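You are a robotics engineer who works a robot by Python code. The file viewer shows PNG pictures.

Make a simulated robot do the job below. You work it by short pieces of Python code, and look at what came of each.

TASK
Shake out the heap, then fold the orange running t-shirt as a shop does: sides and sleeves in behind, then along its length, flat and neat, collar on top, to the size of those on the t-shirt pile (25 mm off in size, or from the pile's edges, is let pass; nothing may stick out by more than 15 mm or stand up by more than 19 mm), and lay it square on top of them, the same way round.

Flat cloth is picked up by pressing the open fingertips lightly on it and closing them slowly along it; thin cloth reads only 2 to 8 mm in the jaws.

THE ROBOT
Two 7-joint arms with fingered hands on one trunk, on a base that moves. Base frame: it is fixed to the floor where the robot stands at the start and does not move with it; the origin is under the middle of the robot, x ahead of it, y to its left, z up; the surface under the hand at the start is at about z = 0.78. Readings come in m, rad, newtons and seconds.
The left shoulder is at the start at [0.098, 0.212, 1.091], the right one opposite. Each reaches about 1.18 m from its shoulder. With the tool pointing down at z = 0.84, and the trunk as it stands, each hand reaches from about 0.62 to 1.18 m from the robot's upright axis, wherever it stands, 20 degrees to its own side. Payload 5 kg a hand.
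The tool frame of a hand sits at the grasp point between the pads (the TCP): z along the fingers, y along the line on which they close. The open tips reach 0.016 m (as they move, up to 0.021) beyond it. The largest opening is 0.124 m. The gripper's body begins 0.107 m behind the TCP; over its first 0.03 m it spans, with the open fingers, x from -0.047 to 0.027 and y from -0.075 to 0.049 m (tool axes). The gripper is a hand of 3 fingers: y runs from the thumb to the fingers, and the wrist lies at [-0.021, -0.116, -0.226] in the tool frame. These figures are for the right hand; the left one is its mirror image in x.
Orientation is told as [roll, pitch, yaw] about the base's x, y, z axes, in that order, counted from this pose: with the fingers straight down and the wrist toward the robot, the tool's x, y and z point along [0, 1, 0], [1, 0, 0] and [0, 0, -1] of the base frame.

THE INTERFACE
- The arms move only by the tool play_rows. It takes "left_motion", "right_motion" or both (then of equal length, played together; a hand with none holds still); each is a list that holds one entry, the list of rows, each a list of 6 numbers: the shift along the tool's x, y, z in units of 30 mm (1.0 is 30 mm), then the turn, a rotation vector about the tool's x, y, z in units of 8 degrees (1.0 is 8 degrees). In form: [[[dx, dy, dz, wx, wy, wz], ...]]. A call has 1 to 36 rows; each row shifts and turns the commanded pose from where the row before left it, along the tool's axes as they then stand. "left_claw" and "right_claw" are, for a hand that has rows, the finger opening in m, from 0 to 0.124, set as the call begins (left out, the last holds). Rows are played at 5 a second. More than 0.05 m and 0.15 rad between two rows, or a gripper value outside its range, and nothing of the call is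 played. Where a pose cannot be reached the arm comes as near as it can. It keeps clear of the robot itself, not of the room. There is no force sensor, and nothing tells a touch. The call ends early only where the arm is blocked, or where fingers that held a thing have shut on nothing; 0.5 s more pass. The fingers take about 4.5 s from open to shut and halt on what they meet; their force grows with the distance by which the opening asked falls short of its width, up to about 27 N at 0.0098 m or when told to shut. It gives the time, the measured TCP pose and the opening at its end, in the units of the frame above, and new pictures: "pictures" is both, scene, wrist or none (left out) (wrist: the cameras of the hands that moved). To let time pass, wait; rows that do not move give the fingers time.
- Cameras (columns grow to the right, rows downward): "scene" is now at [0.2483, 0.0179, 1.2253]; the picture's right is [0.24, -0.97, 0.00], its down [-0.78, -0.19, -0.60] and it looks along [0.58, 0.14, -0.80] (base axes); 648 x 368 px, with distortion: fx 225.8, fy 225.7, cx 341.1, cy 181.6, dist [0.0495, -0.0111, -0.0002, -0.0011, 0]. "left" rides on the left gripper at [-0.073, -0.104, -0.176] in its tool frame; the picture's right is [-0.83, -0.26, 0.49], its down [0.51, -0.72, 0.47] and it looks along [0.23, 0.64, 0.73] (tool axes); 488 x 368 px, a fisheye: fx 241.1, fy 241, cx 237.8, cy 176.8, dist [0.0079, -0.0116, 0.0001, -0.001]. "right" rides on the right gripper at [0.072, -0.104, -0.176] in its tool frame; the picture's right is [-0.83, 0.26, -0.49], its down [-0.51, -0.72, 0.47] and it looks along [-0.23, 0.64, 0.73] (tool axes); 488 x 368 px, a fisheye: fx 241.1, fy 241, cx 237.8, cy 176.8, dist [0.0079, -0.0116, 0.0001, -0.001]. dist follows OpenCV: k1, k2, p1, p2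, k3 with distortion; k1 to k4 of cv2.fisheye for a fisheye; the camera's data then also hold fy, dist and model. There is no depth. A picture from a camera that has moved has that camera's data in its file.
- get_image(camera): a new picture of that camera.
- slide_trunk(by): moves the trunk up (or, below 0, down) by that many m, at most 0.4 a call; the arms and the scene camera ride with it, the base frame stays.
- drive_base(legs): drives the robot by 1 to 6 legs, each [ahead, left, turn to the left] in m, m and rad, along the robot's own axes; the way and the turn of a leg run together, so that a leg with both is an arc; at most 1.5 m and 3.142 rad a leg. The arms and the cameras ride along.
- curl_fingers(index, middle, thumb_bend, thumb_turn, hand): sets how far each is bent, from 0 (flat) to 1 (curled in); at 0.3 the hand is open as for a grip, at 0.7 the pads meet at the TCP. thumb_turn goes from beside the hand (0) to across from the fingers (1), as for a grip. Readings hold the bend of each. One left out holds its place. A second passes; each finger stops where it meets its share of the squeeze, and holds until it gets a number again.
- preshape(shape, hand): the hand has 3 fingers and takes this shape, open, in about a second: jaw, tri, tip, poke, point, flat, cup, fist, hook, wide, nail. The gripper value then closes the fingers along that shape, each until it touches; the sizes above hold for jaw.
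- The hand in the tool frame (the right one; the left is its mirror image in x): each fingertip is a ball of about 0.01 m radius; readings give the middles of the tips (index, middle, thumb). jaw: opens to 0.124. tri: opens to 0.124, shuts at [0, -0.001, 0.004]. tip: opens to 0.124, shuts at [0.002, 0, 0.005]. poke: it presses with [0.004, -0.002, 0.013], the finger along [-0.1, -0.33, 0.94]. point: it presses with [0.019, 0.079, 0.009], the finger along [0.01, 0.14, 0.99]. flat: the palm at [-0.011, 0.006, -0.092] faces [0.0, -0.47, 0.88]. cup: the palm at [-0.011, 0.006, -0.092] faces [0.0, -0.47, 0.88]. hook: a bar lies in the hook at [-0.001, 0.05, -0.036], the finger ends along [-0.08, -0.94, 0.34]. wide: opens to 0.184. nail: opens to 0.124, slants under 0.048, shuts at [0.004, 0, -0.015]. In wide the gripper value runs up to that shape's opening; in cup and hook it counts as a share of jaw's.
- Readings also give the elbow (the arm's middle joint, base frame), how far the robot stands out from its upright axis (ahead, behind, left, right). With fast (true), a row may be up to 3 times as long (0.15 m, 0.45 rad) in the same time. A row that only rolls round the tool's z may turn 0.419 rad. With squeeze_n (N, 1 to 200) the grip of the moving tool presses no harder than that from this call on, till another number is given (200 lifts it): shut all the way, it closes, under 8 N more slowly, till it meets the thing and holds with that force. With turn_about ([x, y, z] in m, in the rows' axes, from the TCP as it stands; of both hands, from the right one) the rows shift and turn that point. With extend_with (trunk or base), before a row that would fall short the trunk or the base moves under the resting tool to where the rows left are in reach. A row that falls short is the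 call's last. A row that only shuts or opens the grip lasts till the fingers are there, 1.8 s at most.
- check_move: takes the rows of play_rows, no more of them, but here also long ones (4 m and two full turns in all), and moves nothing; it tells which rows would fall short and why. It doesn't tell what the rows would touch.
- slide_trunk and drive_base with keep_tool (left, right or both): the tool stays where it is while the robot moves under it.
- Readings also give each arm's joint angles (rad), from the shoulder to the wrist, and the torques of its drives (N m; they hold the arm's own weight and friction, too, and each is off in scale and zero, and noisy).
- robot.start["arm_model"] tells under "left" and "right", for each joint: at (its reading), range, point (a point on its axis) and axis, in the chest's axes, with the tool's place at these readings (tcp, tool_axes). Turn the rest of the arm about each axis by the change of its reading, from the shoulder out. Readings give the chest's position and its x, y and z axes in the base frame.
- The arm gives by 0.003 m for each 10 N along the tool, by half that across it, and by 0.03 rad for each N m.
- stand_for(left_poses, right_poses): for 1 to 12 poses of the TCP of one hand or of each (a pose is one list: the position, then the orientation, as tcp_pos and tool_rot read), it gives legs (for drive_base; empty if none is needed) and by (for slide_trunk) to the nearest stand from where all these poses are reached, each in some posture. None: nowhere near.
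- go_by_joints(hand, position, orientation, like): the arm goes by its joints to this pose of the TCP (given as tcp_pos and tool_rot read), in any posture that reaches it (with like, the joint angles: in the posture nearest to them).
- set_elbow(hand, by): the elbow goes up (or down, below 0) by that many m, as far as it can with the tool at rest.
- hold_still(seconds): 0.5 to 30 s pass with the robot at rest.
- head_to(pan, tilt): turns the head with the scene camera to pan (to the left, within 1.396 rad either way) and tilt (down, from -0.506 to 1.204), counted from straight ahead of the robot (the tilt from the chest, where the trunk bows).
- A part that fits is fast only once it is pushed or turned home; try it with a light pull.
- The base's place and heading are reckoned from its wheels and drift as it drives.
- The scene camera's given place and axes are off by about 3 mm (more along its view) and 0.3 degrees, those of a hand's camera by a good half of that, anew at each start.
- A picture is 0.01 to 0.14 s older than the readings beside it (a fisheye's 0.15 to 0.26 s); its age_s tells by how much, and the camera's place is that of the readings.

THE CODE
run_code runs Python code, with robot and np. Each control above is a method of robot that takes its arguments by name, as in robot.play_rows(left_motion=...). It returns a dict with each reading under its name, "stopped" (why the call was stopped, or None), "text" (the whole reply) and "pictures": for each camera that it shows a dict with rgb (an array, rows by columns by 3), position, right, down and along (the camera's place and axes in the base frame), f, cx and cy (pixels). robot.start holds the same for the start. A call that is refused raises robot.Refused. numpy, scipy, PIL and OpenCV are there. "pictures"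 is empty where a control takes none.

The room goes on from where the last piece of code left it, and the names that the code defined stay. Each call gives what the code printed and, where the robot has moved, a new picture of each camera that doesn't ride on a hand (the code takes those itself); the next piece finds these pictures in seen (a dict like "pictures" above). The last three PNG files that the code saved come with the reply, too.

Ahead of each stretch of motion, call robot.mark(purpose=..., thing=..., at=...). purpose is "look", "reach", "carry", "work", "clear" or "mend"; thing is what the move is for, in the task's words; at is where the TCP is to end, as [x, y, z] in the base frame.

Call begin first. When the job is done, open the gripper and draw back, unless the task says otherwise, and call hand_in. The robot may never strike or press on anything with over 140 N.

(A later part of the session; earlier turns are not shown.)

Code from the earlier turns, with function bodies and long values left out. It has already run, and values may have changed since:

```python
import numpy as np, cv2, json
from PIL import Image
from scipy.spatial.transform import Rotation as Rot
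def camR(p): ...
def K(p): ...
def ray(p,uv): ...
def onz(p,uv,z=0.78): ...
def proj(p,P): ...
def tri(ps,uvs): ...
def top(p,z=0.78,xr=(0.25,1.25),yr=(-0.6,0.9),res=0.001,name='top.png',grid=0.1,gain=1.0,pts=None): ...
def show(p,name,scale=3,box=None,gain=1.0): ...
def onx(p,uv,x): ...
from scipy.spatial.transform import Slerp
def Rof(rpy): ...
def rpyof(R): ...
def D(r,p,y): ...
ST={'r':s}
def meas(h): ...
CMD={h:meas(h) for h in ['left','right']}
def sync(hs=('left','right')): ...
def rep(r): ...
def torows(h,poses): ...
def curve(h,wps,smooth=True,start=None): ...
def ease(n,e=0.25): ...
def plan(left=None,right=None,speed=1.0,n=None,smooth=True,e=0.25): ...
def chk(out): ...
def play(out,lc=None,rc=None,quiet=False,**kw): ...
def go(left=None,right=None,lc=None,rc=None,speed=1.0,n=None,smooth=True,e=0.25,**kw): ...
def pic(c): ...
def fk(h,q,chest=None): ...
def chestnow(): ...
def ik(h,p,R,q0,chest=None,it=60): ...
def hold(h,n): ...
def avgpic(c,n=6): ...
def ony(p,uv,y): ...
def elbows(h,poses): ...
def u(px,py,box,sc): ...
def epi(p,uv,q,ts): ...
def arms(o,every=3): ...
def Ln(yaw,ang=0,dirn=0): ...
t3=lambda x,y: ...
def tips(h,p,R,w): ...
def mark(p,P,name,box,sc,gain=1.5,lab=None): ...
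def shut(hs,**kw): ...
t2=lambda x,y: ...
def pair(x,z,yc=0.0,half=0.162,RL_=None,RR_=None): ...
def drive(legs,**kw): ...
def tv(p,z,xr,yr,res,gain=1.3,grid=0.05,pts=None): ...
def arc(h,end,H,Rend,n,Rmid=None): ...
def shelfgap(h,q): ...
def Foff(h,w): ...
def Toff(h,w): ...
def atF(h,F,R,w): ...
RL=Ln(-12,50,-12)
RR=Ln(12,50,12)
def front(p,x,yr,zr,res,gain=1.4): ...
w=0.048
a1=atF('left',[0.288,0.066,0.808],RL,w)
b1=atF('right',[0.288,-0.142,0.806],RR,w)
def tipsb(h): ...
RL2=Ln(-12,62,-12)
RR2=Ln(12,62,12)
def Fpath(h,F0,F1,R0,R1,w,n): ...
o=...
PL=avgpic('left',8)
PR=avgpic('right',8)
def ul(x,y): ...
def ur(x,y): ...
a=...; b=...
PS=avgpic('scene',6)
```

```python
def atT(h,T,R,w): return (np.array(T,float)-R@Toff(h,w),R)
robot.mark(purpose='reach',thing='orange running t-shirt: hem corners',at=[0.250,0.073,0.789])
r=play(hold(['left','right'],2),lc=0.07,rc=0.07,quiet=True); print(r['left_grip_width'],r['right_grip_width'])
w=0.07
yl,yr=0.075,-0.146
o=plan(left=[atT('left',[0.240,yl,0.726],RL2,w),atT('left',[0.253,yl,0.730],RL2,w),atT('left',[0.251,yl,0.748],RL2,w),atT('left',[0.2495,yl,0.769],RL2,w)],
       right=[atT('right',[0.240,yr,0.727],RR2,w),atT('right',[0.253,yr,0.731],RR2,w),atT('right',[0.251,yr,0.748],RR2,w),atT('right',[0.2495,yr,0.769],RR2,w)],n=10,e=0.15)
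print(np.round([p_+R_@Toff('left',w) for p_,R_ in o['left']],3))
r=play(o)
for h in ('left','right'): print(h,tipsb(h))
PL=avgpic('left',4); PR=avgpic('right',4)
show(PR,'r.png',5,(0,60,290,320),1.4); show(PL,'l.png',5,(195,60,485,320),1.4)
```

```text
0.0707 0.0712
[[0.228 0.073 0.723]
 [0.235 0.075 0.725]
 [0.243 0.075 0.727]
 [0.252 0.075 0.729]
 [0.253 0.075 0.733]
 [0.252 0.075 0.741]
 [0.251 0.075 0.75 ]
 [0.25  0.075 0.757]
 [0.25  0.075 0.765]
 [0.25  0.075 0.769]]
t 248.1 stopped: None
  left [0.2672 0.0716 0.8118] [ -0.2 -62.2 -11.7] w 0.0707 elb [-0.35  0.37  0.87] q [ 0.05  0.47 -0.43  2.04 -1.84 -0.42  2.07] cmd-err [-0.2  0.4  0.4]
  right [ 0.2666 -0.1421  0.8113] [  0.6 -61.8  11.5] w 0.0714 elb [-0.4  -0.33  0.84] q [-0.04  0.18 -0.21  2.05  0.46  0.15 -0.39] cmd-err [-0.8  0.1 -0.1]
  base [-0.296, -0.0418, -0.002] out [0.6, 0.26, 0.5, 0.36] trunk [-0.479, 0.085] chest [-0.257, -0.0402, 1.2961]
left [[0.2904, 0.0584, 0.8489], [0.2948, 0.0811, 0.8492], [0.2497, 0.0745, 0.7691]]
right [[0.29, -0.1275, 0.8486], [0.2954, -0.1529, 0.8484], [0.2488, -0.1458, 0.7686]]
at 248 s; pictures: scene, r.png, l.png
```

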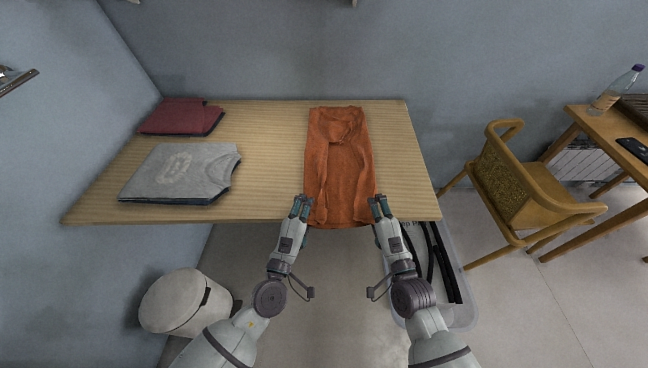

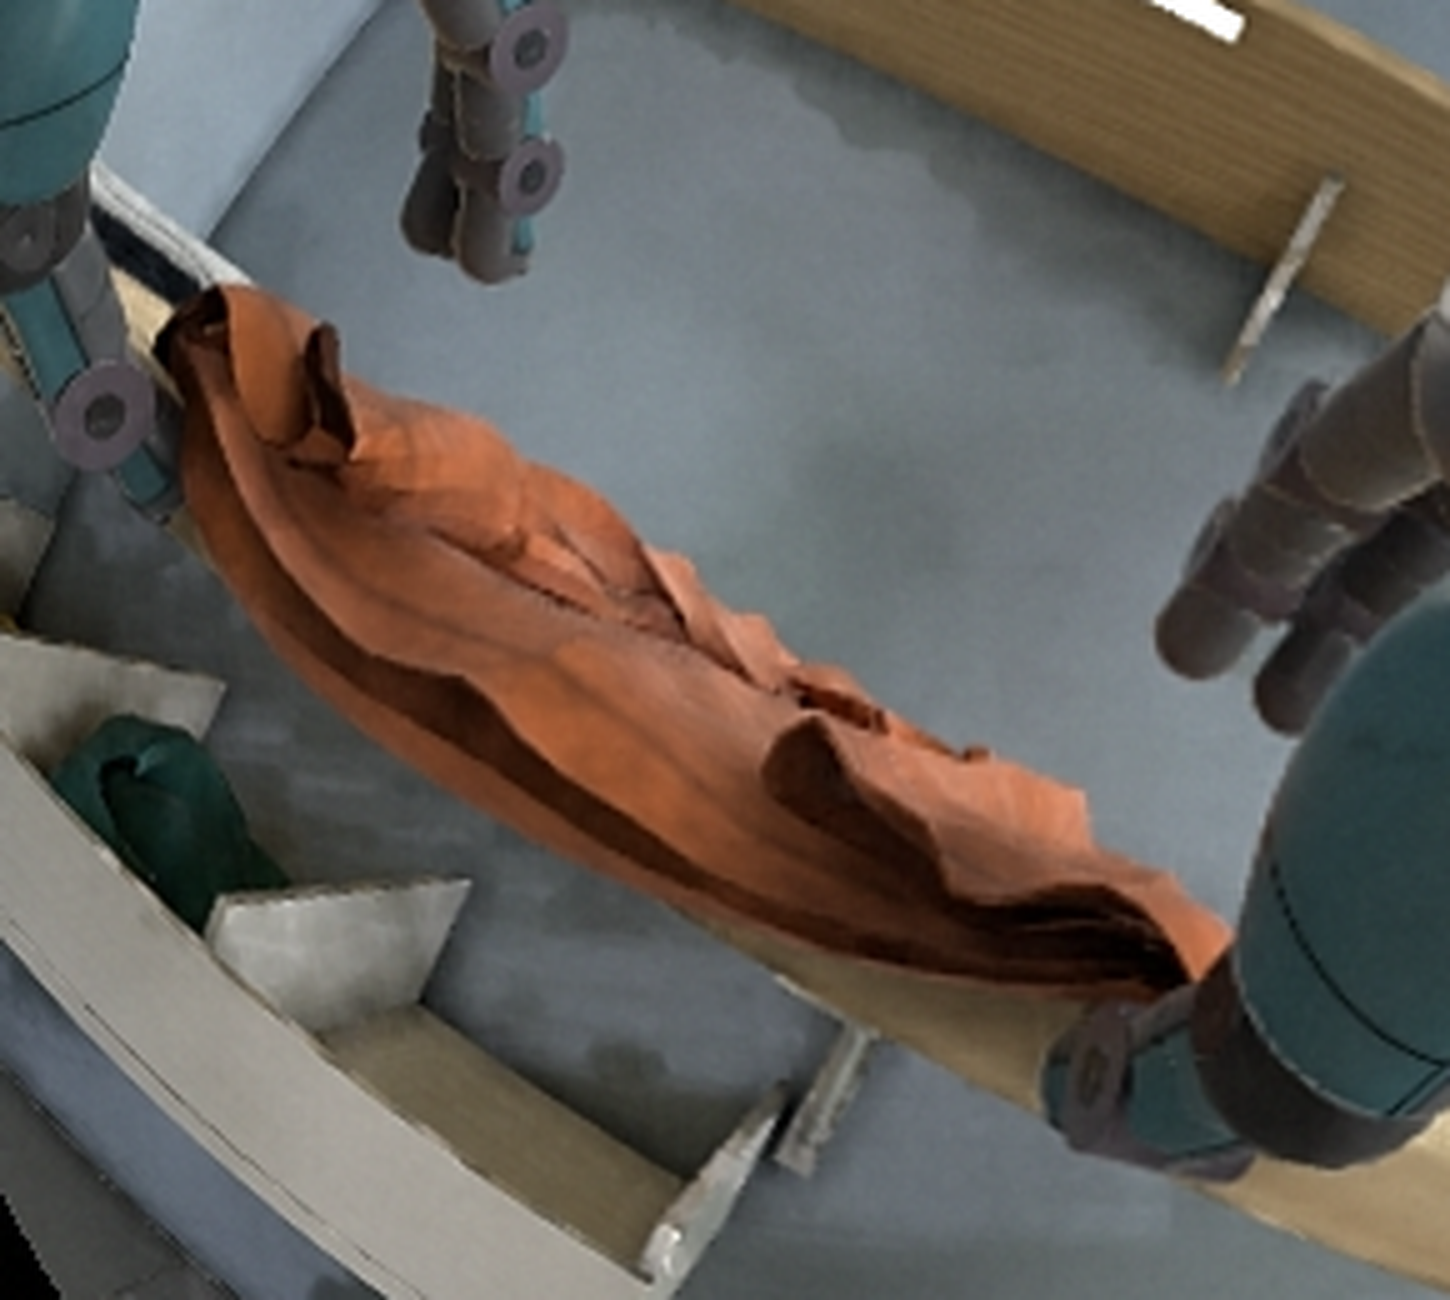

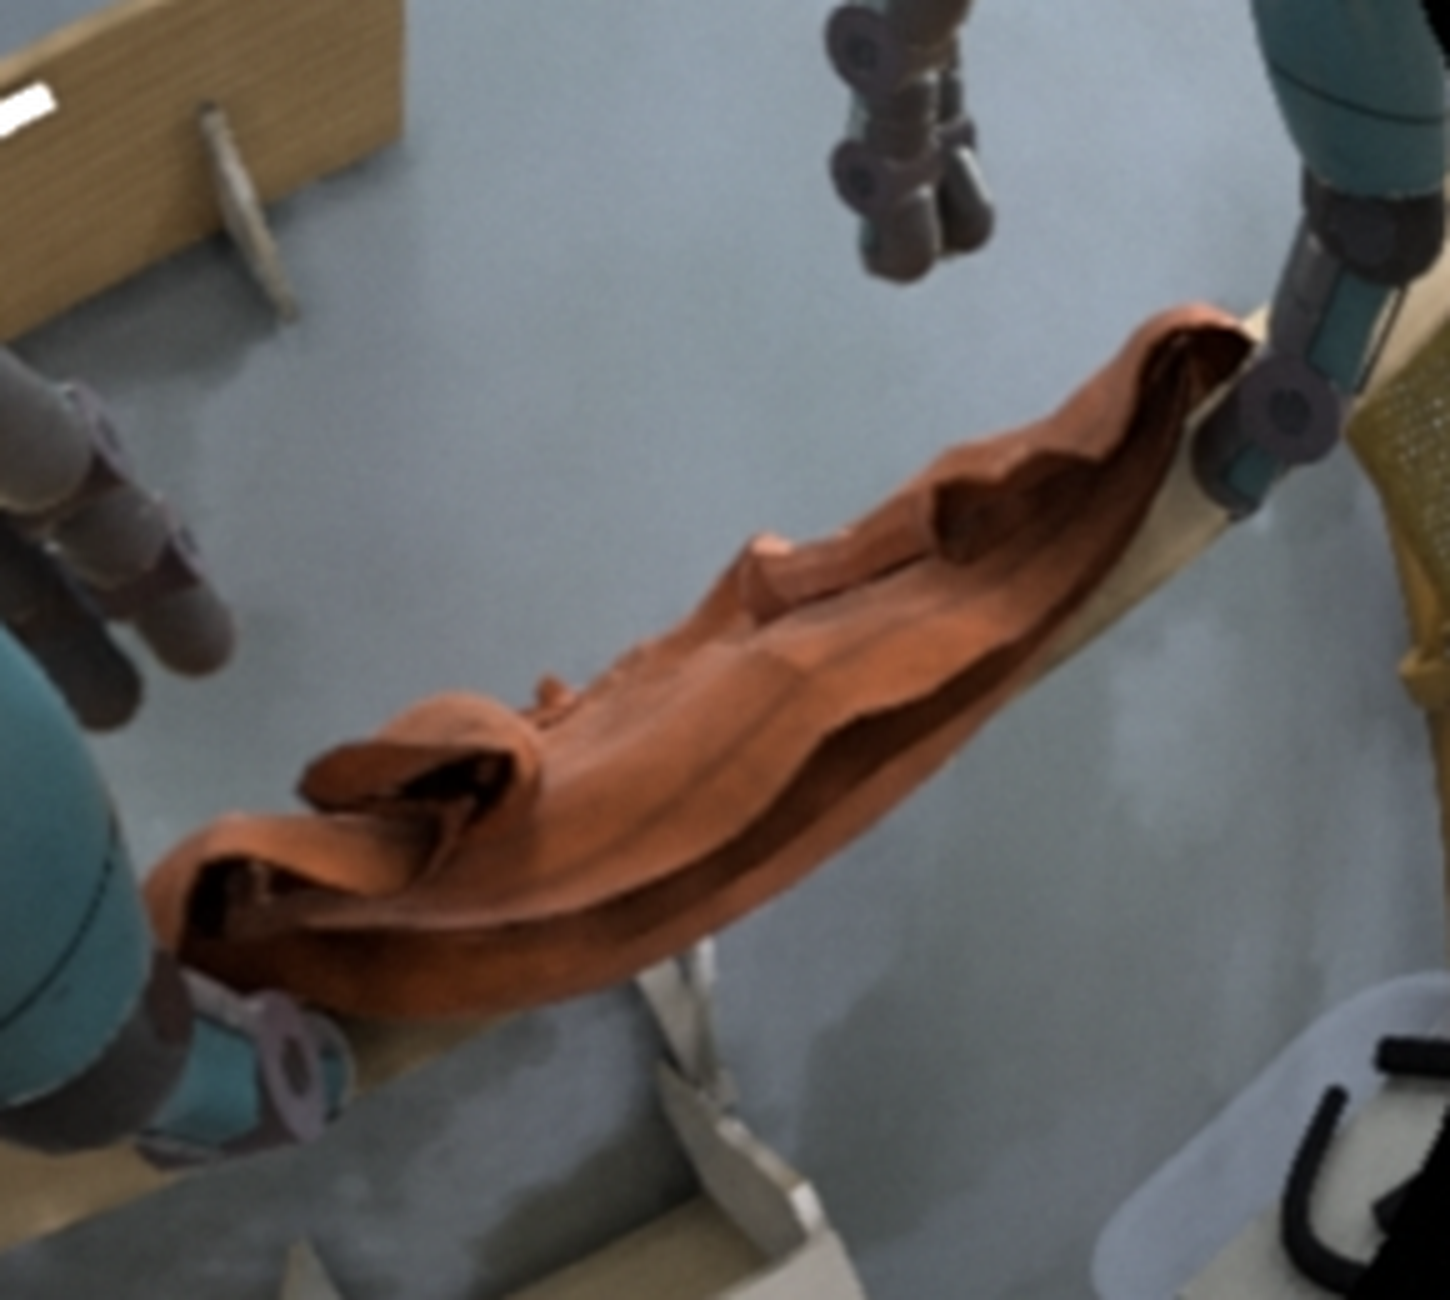

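```python
n=11
o={'left':[],'right':[]}
for i in range(1,n+1):
    t=i/n; wi=0.07*(1-t)
    o['left'].append(atT('left',[0.2495,0.075,0.769+0.011*t],RL2,wi)); o['right'].append(atT('right',[0.2495,-0.146,0.769+0.010*t],RR2,wi))
r=play(o,lc=0.0,rc=0.0)
r=shut(['left','right'])
for h in ('left','right'): print(h,tipsb(h))
PL=avgpic('left',4); PR=avgpic('right',4)
show(PR,'r.png',5,(0,40,290,300),1.4); show(PL,'l.png',5,(195,40,485,300),1.4)
```

```text
t 250.8 stopped: None
  left [0.2506 0.0743 0.7924] [ -0.1 -62.3 -11.7] w 0.0 elb [-0.35  0.39  0.88] q [ 0.04  0.51 -0.48  2.02 -1.9  -0.49  2.15] cmd-err [-0.8 -0.3  1. ]
  right [ 0.2509 -0.145   0.7911] [  0.6 -61.9  11.4] w 0.0 elb [-0.42 -0.34  0.85] q [-0.06  0.2  -0.22  2.02  0.46  0.22 -0.38] cmd-err [-0.5  0.6  0.7]
  base [-0.296, -0.0418, -0.002] out [0.57, 0.26, 0.52, 0.38] trunk [-0.479, 0.085] chest [-0.2573, -0.0402, 1.2962]
t 251.4 {'left': 0.0, 'right': 0.0} {'left': [[-0.0106, 0.0055, 0.0059], [0.0149, 0.0038, 0.0033], [0.0006, -0.0123, 0.0034]], 'right': [[0.0081, 0.0062, 0.006], [-0.0162, 0.0024, 0.0046], [-0.0014, -0.0145, 0.0032]]}
left [[0.2561, 0.0621, 0.7954], [0.2583, 0.0877, 0.795], [0.2482, 0.0752, 0.7807]]
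right [[0.2569, -0.1356, 0.7935], [0.2589, -0.16, 0.7907], [0.2468, -0.1473, 0.7765]]
at 251 s; pictures: scene, r.png, l.png
```

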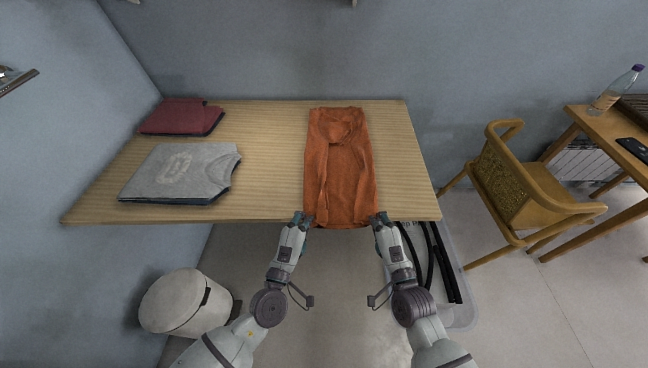

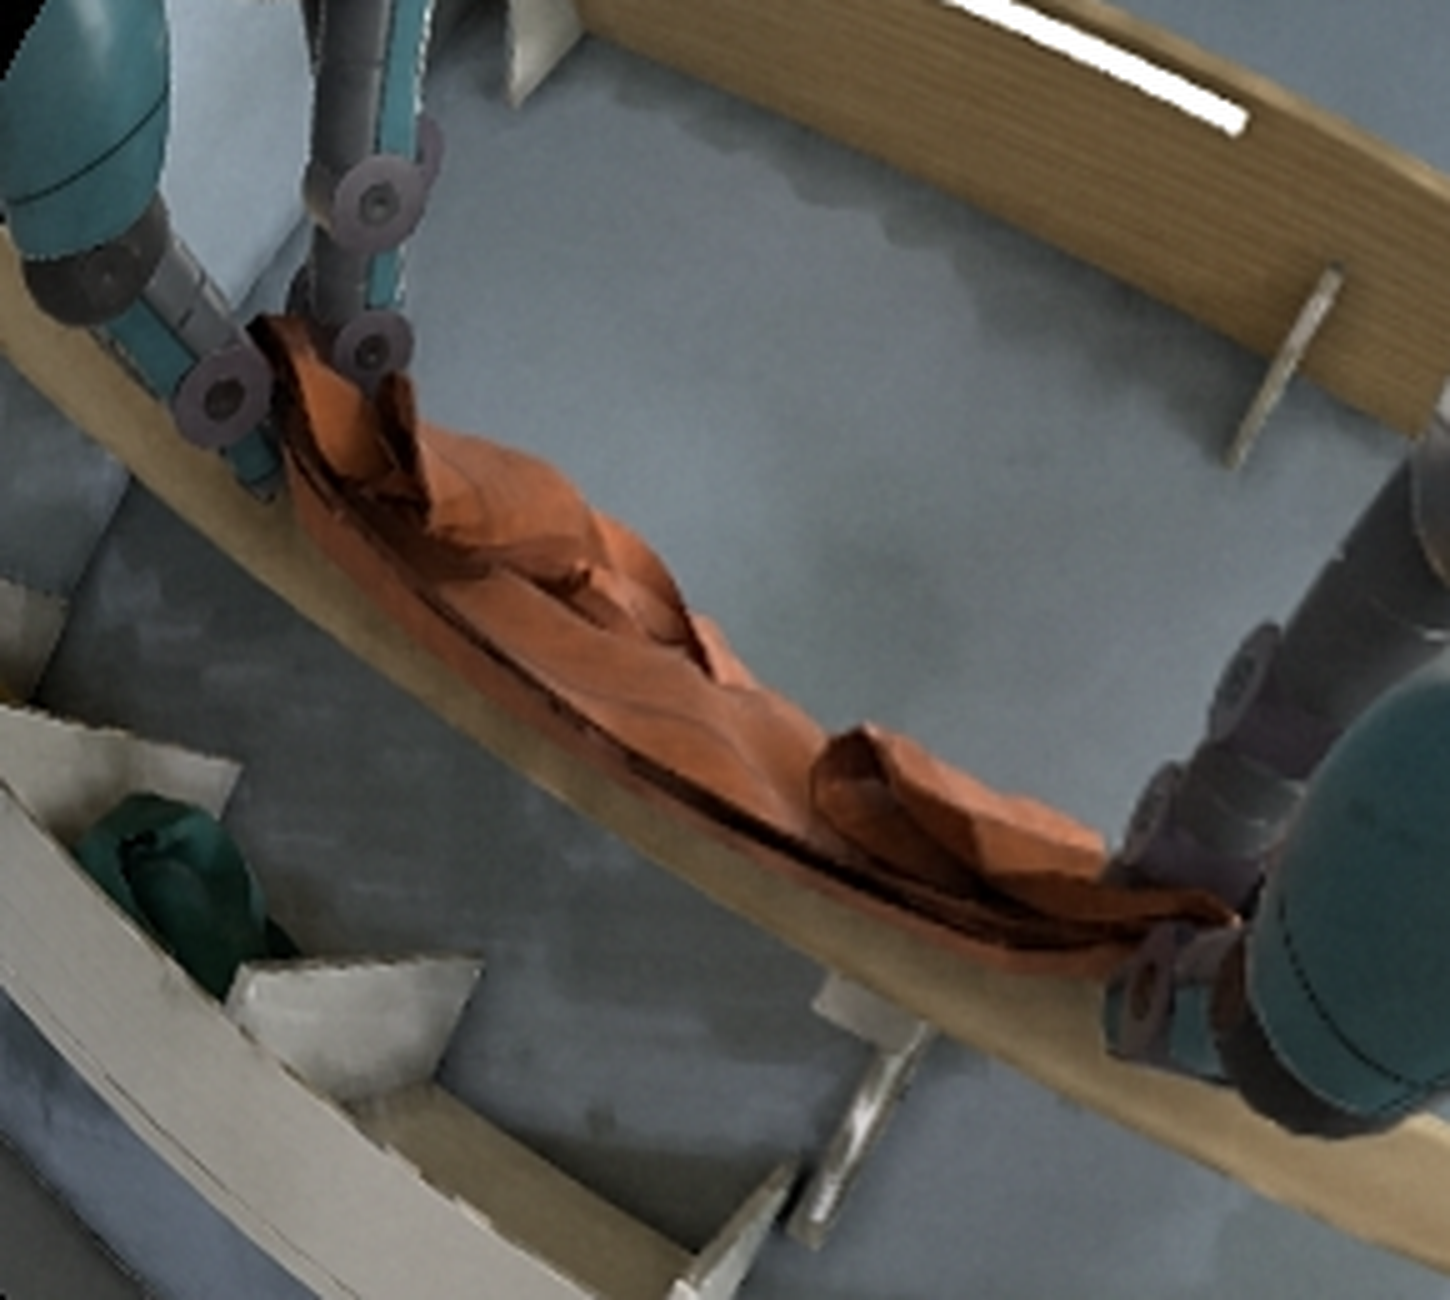

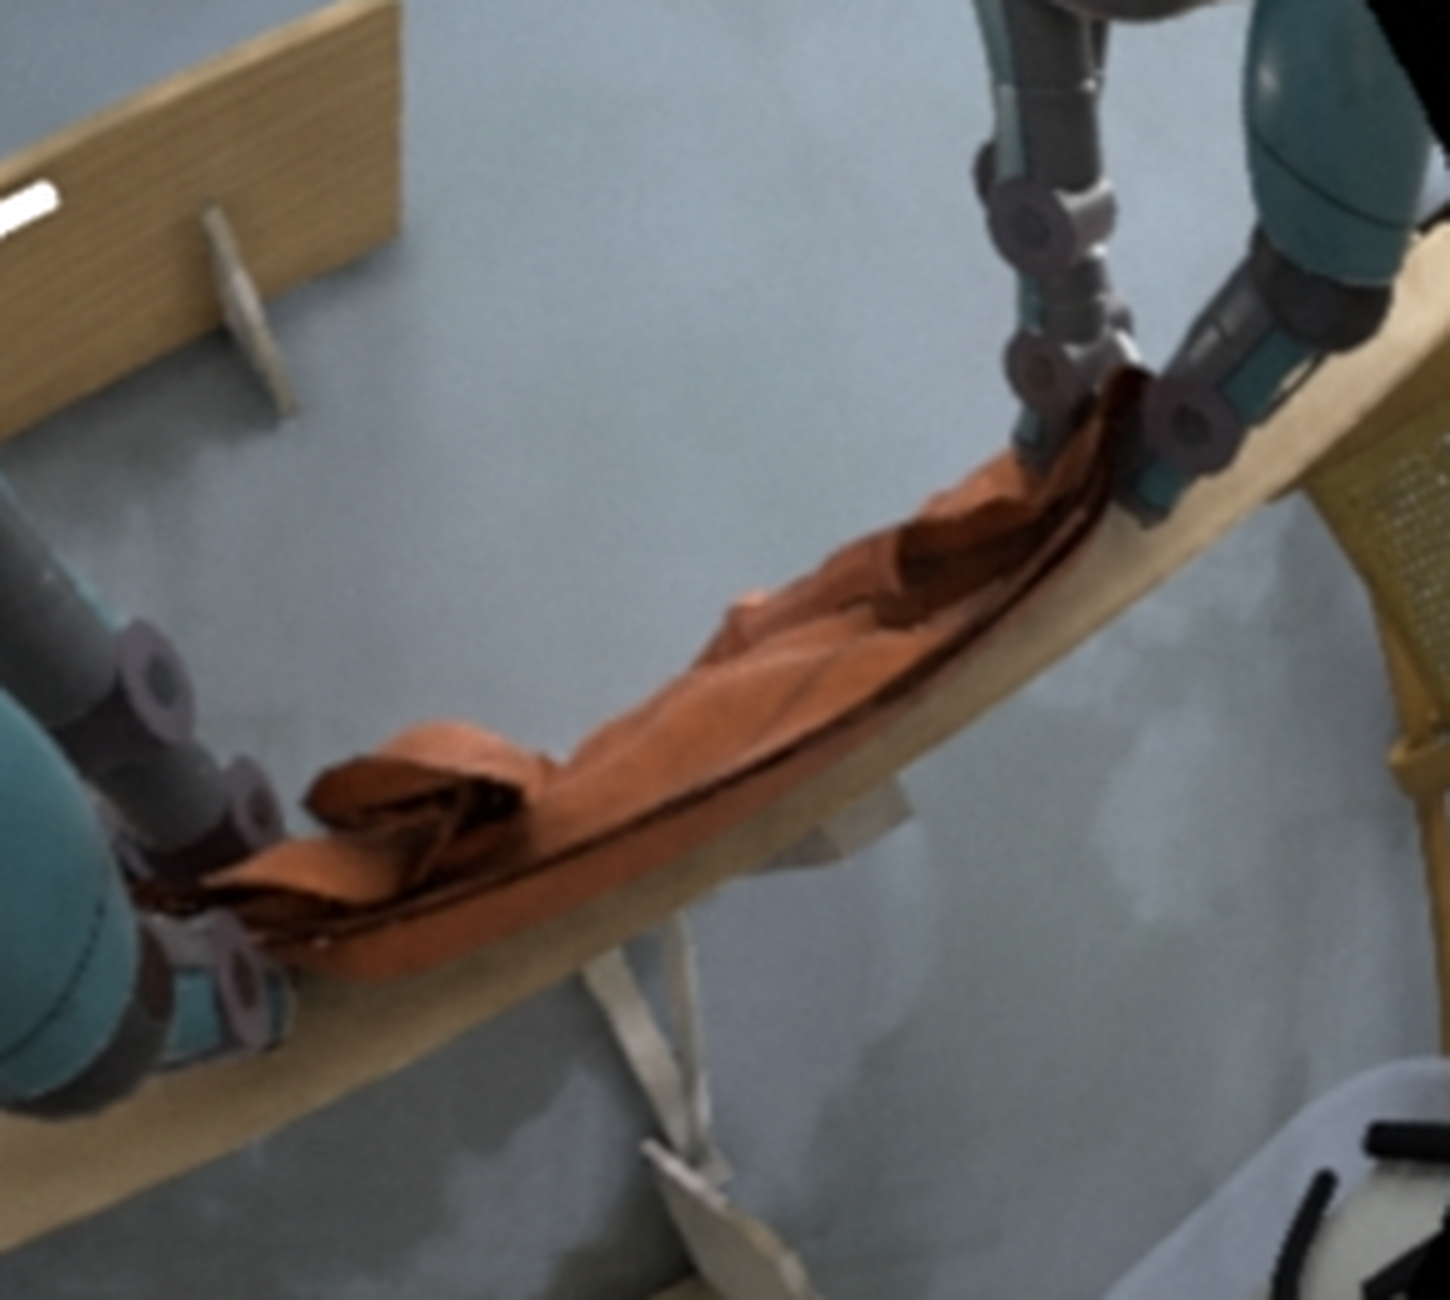

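```python
yl0,yr0=CMD['left'][0][1],CMD['right'][0][1]
def both(x,z,lean,yaw=12,dy=0,dxl=0,dxr=0):
    return (np.array([x+dxl,yl0+dy,z]),Ln(-yaw,lean,-yaw)),(np.array([x+dxr,yr0+dy,z]),Ln(yaw,lean,yaw))
W=[both(0.254,0.83,60),both(0.29,0.90,52),both(0.34,0.965,43),both(0.39,1.015,35)]
o1=plan(left=[a for a,b in W],right=[b for a,b in W],speed=0.7)
dd=np.array([0.27,0.02,0])
W2=[both(0.72,0.945,22,10,0.02),both(0.78,0.875,10,8,0.02,-0.003,0.003),both(0.833,0.817,0,6,0.02,-0.005,0.005)]
def seq(h,pts,n):
    out=[]
    for (p0,R0),(p1,R1) in zip(pts[:-1],pts[1:]):
        sl=Slerp([0,1],Rot.from_matrix([R0,R1]))
        for t in np.linspace(0,1,n+1)[1:]: out.append((p0+(p1-p0)*t,sl(t).as_matrix()))
    return out
oa={h:list(o1[h])+seq(h,[o1[h][-1]]+[(w_[k][0]-dd,w_[k][1]) for w_ in W2],4) for k,h in enumerate(['left','right'])}
c=chk(oa)
def armq(o,every=2,off=np.zeros(3),k0=0):
    qs={h:np.array(ST['r'][h+'_joint angles']) for h in o}
    for i in range(len(next(iter(o.values())))):
        line='%2d'%i
        for h in o:
            p_,R_=o[h][i]; qs[h],e=ik(h,np.array(p_),R_,qs[h]); P=fk(h,qs[h])[2]; of=off if i>=k0 else 0
            line+=' | %s wr%s el%s q%s e%.3f'%(h[0],(P[5]+of).round(2),(P[3]+of).round(2),qs[h].round(1),e)
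        if i%every==0: print(line)
    return qs
np.set_printoptions(linewidth=250,suppress=True)
armq(oa,2,dd,len(o1['left'])-1)
```

```text
CHECK 24 rows: every row is in reach
left fingertips at the last pose, as now bent (base frame): [[0.562, 0.063, 0.811], [0.563, 0.089, 0.813], [0.545, 0.077, 0.813]]
right fingertips at the last pose, as now bent (base frame): [[0.572, -0.136, 0.811], [0.571, -0.161, 0.813], [0.553, -0.147, 0.813]]
 0 | l wr[0.01 0.15 0.81] el[-0.36  0.38  0.88] q[ 0.   0.5 -0.4  2.  -1.9 -0.4  2.1] e0.000 | r wr[ 0.01 -0.22  0.81] el[-0.42 -0.34  0.85] q[-0.1  0.2 -0.2  2.   0.5  0.2 -0.4] e0.000
 2 | l wr[0.02 0.15 0.87] el[-0.39  0.34  0.86] q[-0.   0.4 -0.3  2.2 -1.4 -0.2  1.6] e0.000 | r wr[ 0.02 -0.22  0.87] el[-0.42 -0.3   0.85] q[-0.1  0.1 -0.2  2.2  0.5 -0.  -0.4] e0.000
 4 | l wr[0.05 0.15 0.94] el[-0.29  0.43  0.89] q[ 0.2  0.6 -0.5  2.3 -0.8 -0.5  1.2] e0.000 | r wr[ 0.05 -0.22  0.94] el[-0.38 -0.24  0.83] q[ 0.  -0.  -0.1  2.3  0.4 -0.4 -0.4] e0.000
 6 | l wr[0.08 0.15 1.01] el[-0.21  0.47  0.91] q[ 0.4  0.7 -0.6  2.3 -0.5 -0.8  1. ] e0.000 | r wr[ 0.08 -0.22  1.01] el[-0.32 -0.2   0.82] q[ 0.1 -0.1 -0.   2.3  0.3 -0.7 -0.4] e0.000
 8 | l wr[0.12 0.14 1.07] el[-0.13  0.48  0.94] q[ 0.6  0.7 -0.6  2.3 -0.2 -0.9  0.9] e0.000 | r wr[ 0.12 -0.22  1.07] el[-0.24 -0.17  0.82] q[ 0.3 -0.2 -0.   2.3  0.2 -1.  -0.3] e0.000
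10 | l wr[0.17 0.14 1.12] el[-0.07  0.48  0.96] q[ 0.8  0.7 -0.6  2.3  0.  -1.1  0.9] e0.000 | r wr[ 0.17 -0.21  1.12] el[-0.16 -0.16  0.82] q[ 0.5 -0.2  0.   2.3  0.1 -1.2 -0.3] e0.000
12 | l wr[0.47 0.16 1.13] el[0.22 0.49 0.97] q[ 0.8  0.7 -0.7  2.2  0.1 -1.1  0.8] e0.000 | r wr[ 0.47 -0.19  1.13] el[ 0.14 -0.14  0.83] q[ 0.6 -0.2  0.   2.2  0.1 -1.2 -0.3] e0.000
14 | l wr[0.51 0.15 1.12] el[0.25 0.47 0.97] q[ 0.9  0.7 -0.7  2.1  0.2 -1.2  0.8] e0.000 | r wr[ 0.51 -0.18  1.12] el[ 0.17 -0.13  0.84] q[ 0.6 -0.2  0.   2.1  0.  -1.3 -0.3] e0.000
16 | l wr[0.56 0.15 1.1 ] el[0.27 0.46 0.97] q[ 1.   0.6 -0.7  2.   0.3 -1.2  0.7] e0.000 | r wr[ 0.56 -0.18  1.1 ] el[ 0.2  -0.13  0.85] q[ 0.7 -0.2  0.   2.  -0.  -1.3 -0.2] e0.000
18 | l wr[0.6  0.14 1.09] el[0.29 0.43 0.97] q[ 1.   0.6 -0.7  1.9  0.3 -1.2  0.7] e0.000 | r wr[ 0.61 -0.17  1.09] el[ 0.23 -0.14  0.86] q[ 0.7 -0.2  0.   1.8 -0.  -1.3 -0.2] e0.000
20 | l wr[0.65 0.13 1.07] el[0.32 0.41 0.97] q[ 1.1  0.5 -0.8  1.7  0.4 -1.2  0.7] e0.000 | r wr[ 0.66 -0.17  1.07] el[ 0.26 -0.14  0.88] q[ 0.8 -0.2  0.1  1.7 -0.1 -1.3 -0.2] e0.000
22 | l wr[0.69 0.13 1.05] el[0.34 0.39 0.98] q[ 1.1  0.5 -0.8  1.6  0.4 -1.2  0.6] e0.000 | r wr[ 0.7  -0.16  1.05] el[ 0.29 -0.14  0.89] q[ 0.9 -0.2  0.1  1.5 -0.1 -1.3 -0.2] e0.000
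at 251 s; pictures: scene
```

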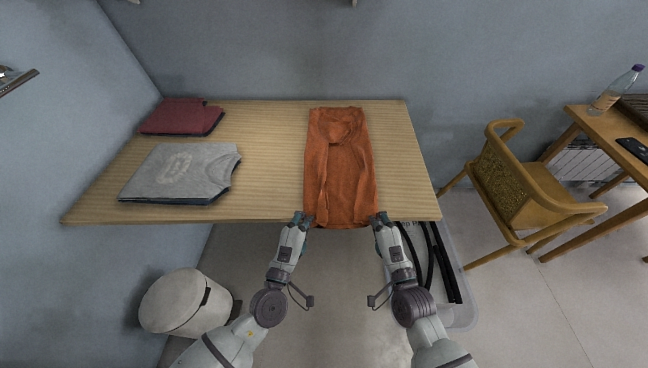

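```python
robot.mark(purpose='work',thing='orange running t-shirt: fold along its length',at=[0.39,0.075,1.015])
r=play(o1)
PS=avgpic('scene',2); PL=pic('left'); PR=pic('right')
show(PL,'l.png',2,None,1.3); show(PR,'r.png',2,None,1.3); show(PS,'s.png',4,(230,40,450,260),1.3)
```

```text
t 255.5 stopped: None
  left [0.3888 0.0743 1.0152] [  0.  -35.1 -12.2] w 0.0 elb [-0.06  0.48  0.96] q [ 0.81  0.73 -0.63  2.3   0.06 -1.09  0.83] cmd-err [-1.2 -0.3  0.2]
  right [ 0.3887 -0.145   1.0152] [ -0.1 -35.1  12.1] w 0.0 elb [-0.12 -0.35  0.84] q [ 0.57  0.23 -0.23  2.3   0.1  -1.15  0.21] cmd-err [-1.3  0.6  0.2]
  base [-0.2961, -0.0418, -0.002] out [0.72, 0.26, 0.61, 0.39] trunk [-0.479, 0.085] chest [-0.2575, -0.0401, 1.2963]
at 256 s; pictures: scene, l.png, r.png, s.png
```

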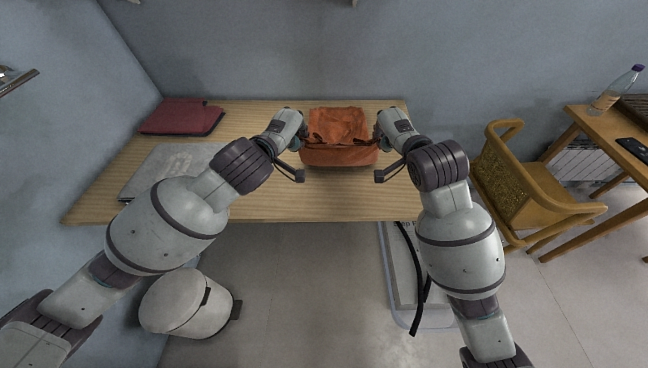

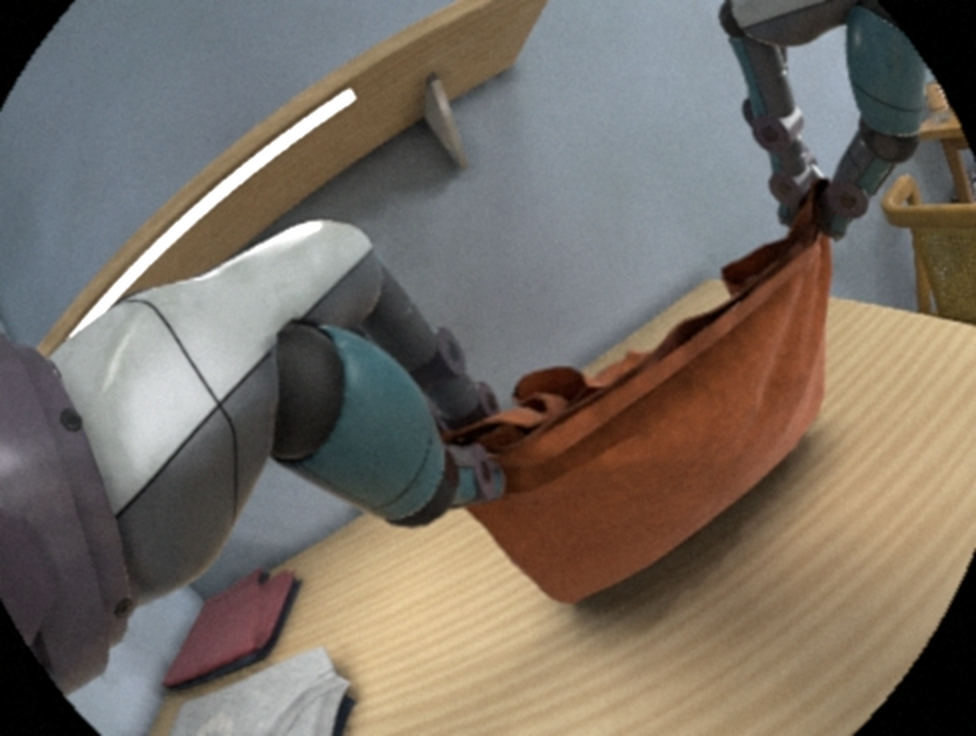

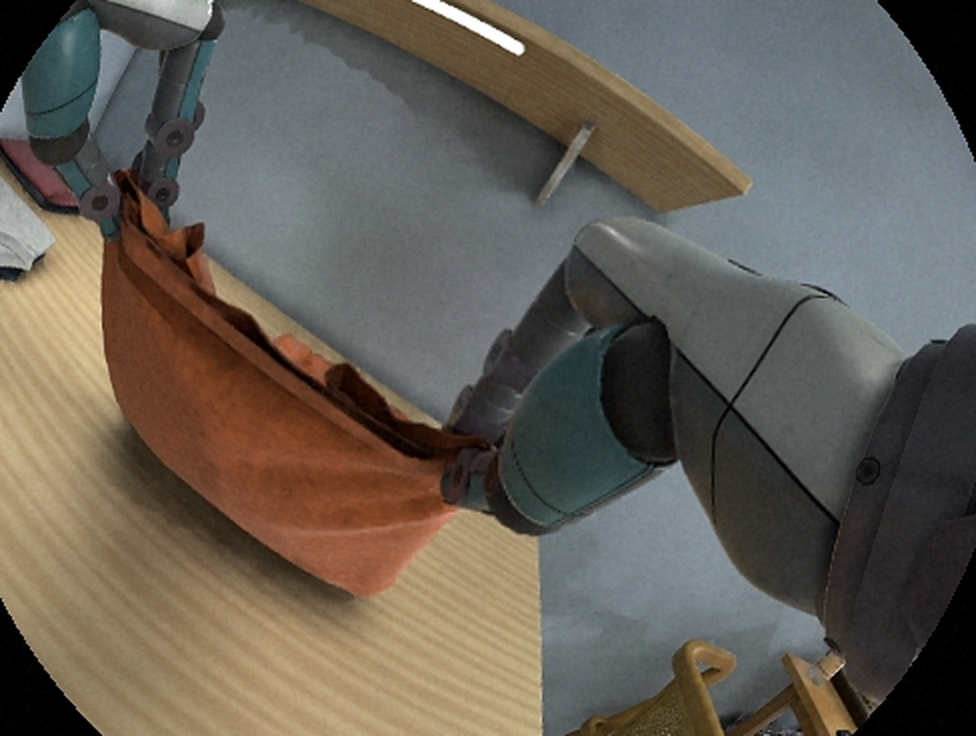

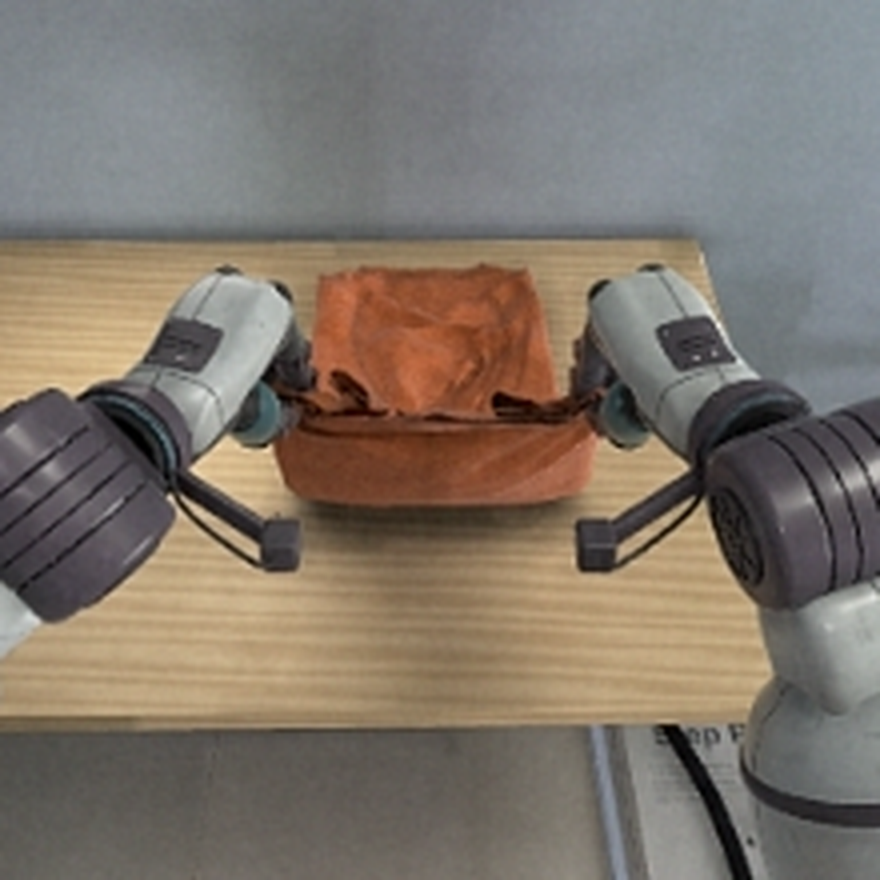

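```python
robot.mark(purpose='work',thing='orange running t-shirt: fold along its length',at=[0.66,0.095,1.015])
r=robot.set_elbow(hand='right',by=0.13); ST['r']=r; print(r['right_elbow'],r['stopped'])
if r['right_elbow'][2]>0.92:
    r=drive([[0.27,0.02,0.0]])
PS=avgpic('scene',4); PL=pic('left'); PR=pic('right')
show(PL,'l.png',2,None,1.3); show(PR,'r.png',2,None,1.3); show(PS,'s.png',4,(210,40,470,260),1.3)
print({h:shelfgap(h,np.array(r[h+'_joint angles'])) for h in ('left','right')})
```

```text
[-0.051, -0.555, 0.968] None
t 259.9 stopped: None
  left [0.6558 0.0937 1.0155] [  0.1 -35.1 -12.3] w 0.0 elb [0.21 0.5  0.96] q [ 0.81  0.73 -0.63  2.3   0.06 -1.09  0.83] cmd-err [0. 0. 0.]
  right [ 0.656  -0.1261  1.0153] [ -0.2 -35.   11.9] w 0.0 elb [ 0.21 -0.54  0.97] q [ 0.85  0.73 -0.68  2.3   0.03 -1.12  0.86] cmd-err [0. 0. 0.]
  base [-0.0272, -0.0208, -0.002] out [0.72, 0.26, 0.61, 0.61] trunk [-0.479, 0.085] chest [0.009, -0.02, 1.2965]
{'left': np.float64(0.20440186439082525), 'right': np.float64(0.20515439546202652)}
at 260 s; pictures: scene, l.png, r.png, s.png
```

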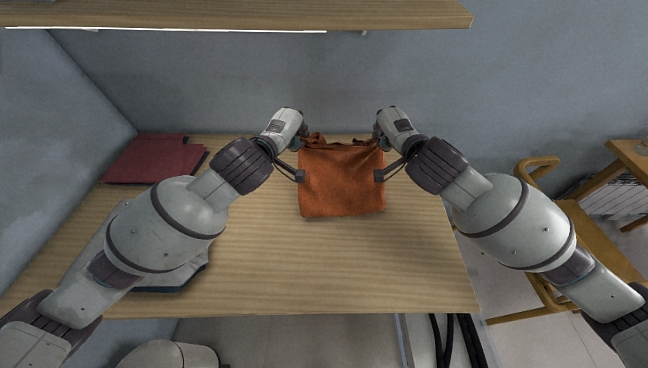

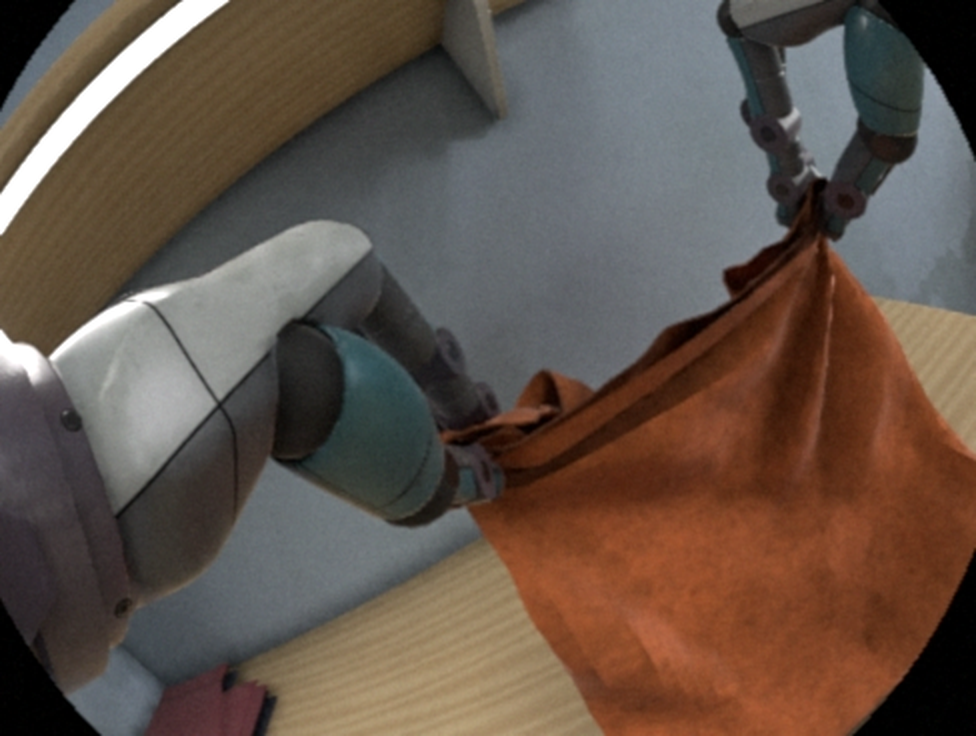

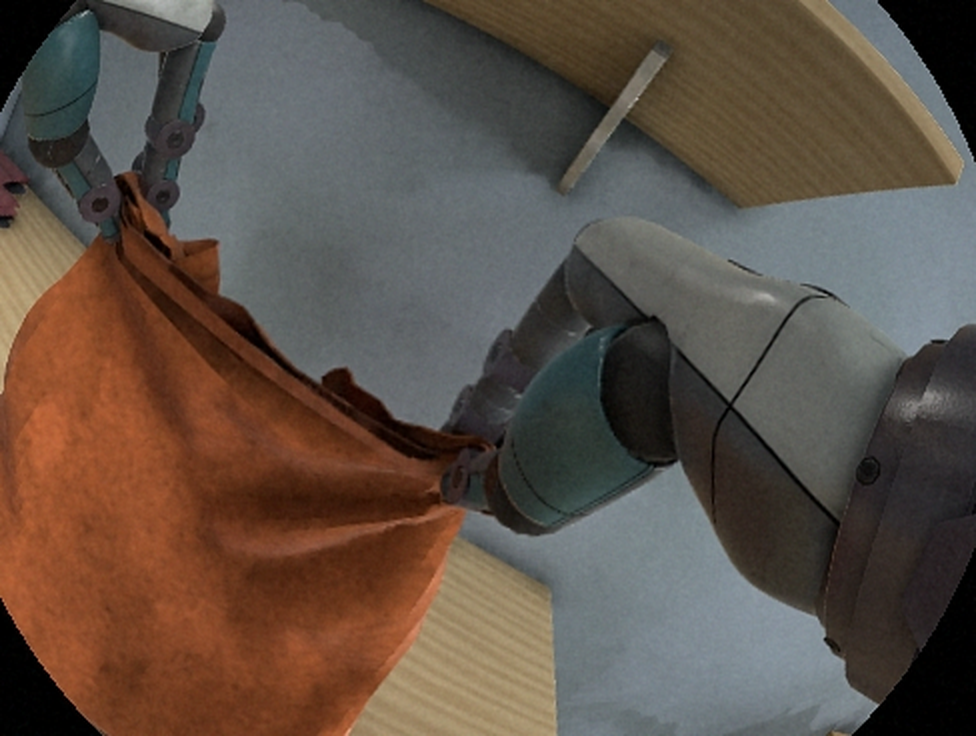

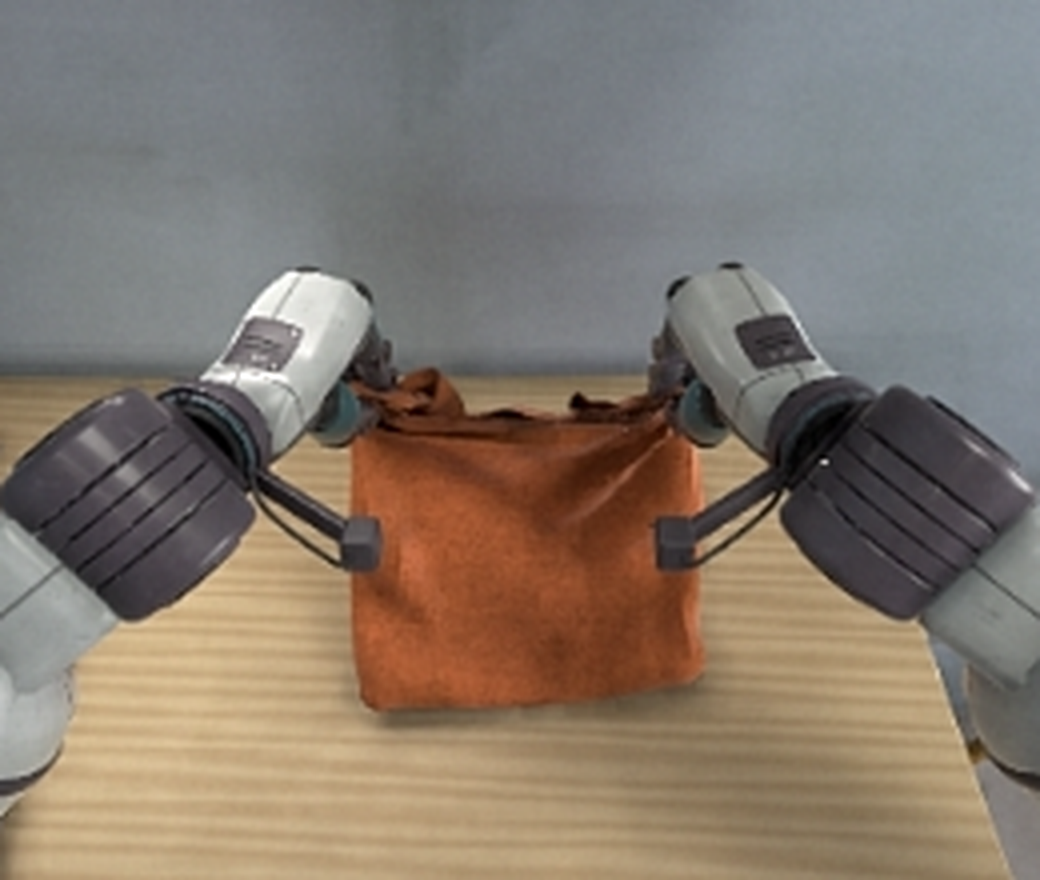

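```python
top(PS,z=0.79,xr=(0.4,1.0),yr=(-0.3,0.3),res=0.0007,gain=1.3,grid=0.05)
print(onz(PS,[(210+372/4,40+710/4),(210+530/4,40+705/4),(210+700/4,40+680/4)],0.787).round(3))
W2=[both(0.72,0.945,22,10,0.02),both(0.775,0.88,10,8,0.02,-0.003,0.003)]
o=plan(left=[a for a,b in W2],right=[b for a,b in W2],speed=0.6)
c=chk(o); armq(o,3)
```

```text
[[ 0.528  0.104  0.787]
 [ 0.532 -0.025  0.787]
 [ 0.556 -0.168  0.787]]
CHECK 9 rows: every row is in reach
left fingertips at the last pose, as now bent (base frame): [[0.778, 0.084, 0.875], [0.778, 0.11, 0.876], [0.761, 0.098, 0.873]]
right fingertips at the last pose, as now bent (base frame): [[0.783, -0.117, 0.875], [0.782, -0.14, 0.876], [0.765, -0.128, 0.873]]
 0 | l wr[0.45 0.16 1.13] el[0.21 0.49 0.96] q[ 0.8  0.7 -0.6  2.3  0.1 -1.1  0.8] e0.000 | r wr[ 0.45 -0.19  1.13] el[ 0.22 -0.53  0.97] q[ 0.9  0.7 -0.7  2.3  0.1 -1.1  0.9] e0.000
 3 | l wr[0.52 0.15 1.12] el[0.25 0.47 0.96] q[ 0.9  0.7 -0.7  2.1  0.2 -1.2  0.8] e0.000 | r wr[ 0.52 -0.18  1.11] el[ 0.26 -0.51  0.97] q[ 1.   0.7 -0.7  2.1  0.2 -1.2  0.8] e0.000
 6 | l wr[0.59 0.14 1.09] el[0.29 0.44 0.97] q[ 1.   0.6 -0.7  1.9  0.3 -1.2  0.7] e0.000 | r wr[ 0.6  -0.17  1.09] el[ 0.3  -0.48  0.98] q[ 1.   0.6 -0.8  1.9  0.3 -1.2  0.7] e0.000
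at 260 s; pictures: scene, top.png
```

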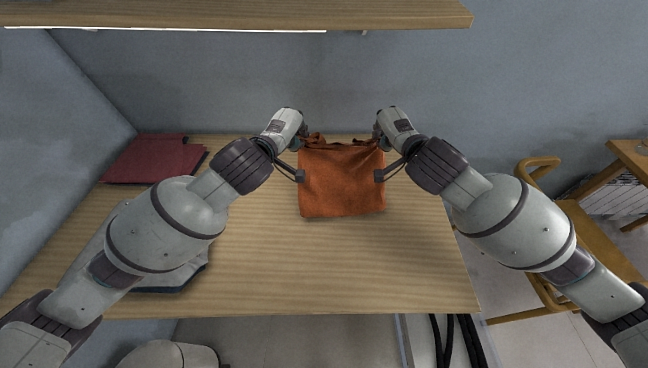

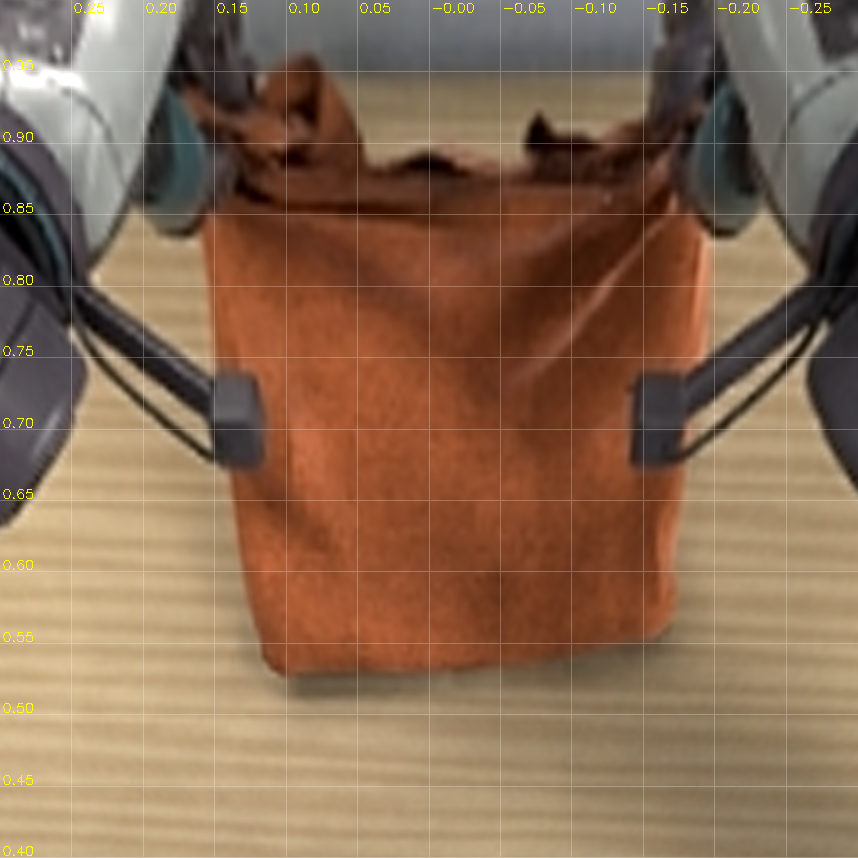

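```python
robot.mark(purpose='work',thing='orange running t-shirt: fold along its length',at=[0.83,0.095,0.817])
W2=[both(0.72,0.945,22,10,0.02,0.002,-0.002),both(0.785,0.868,8,8,0.02,0.0,0.0)]
o=plan(left=[a for a,b in W2],right=[b for a,b in W2],speed=0.6)
r=play(o)
PS=avgpic('scene',4); PL=avgpic('left',3); PR=avgpic('right',3)
show(PL,'l.png',2.4,None,1.3); show(PR,'r.png',2.4,None,1.3)
top(PS,z=0.79,xr=(0.45,1.05),yr=(-0.3,0.3),res=0.0007,gain=1.3,grid=0.05)
```

```text
t 262.8 stopped: None
  left [0.7852 0.0938 0.8677] [ 0.  -7.9 -7.8] w 0.0 elb [0.31 0.41 0.97] q [ 1.06  0.53 -0.74  1.72  0.38 -1.22  0.64] cmd-err [ 0.2 -0.8 -0.3]
  right [ 0.7854 -0.1256  0.8673] [-0.1 -7.8  7.9] w 0.0 elb [ 0.32 -0.45  0.98] q [ 1.09  0.53 -0.79  1.72  0.39 -1.21  0.67] cmd-err [ 0.4  0.  -0.7]
  base [-0.0272, -0.0208, -0.002] out [0.87, 0.26, 0.52, 0.53] trunk [-0.479, 0.085] chest [0.0095, -0.02, 1.2967]
at 263 s; pictures: scene, l.png, r.png, top.png
```

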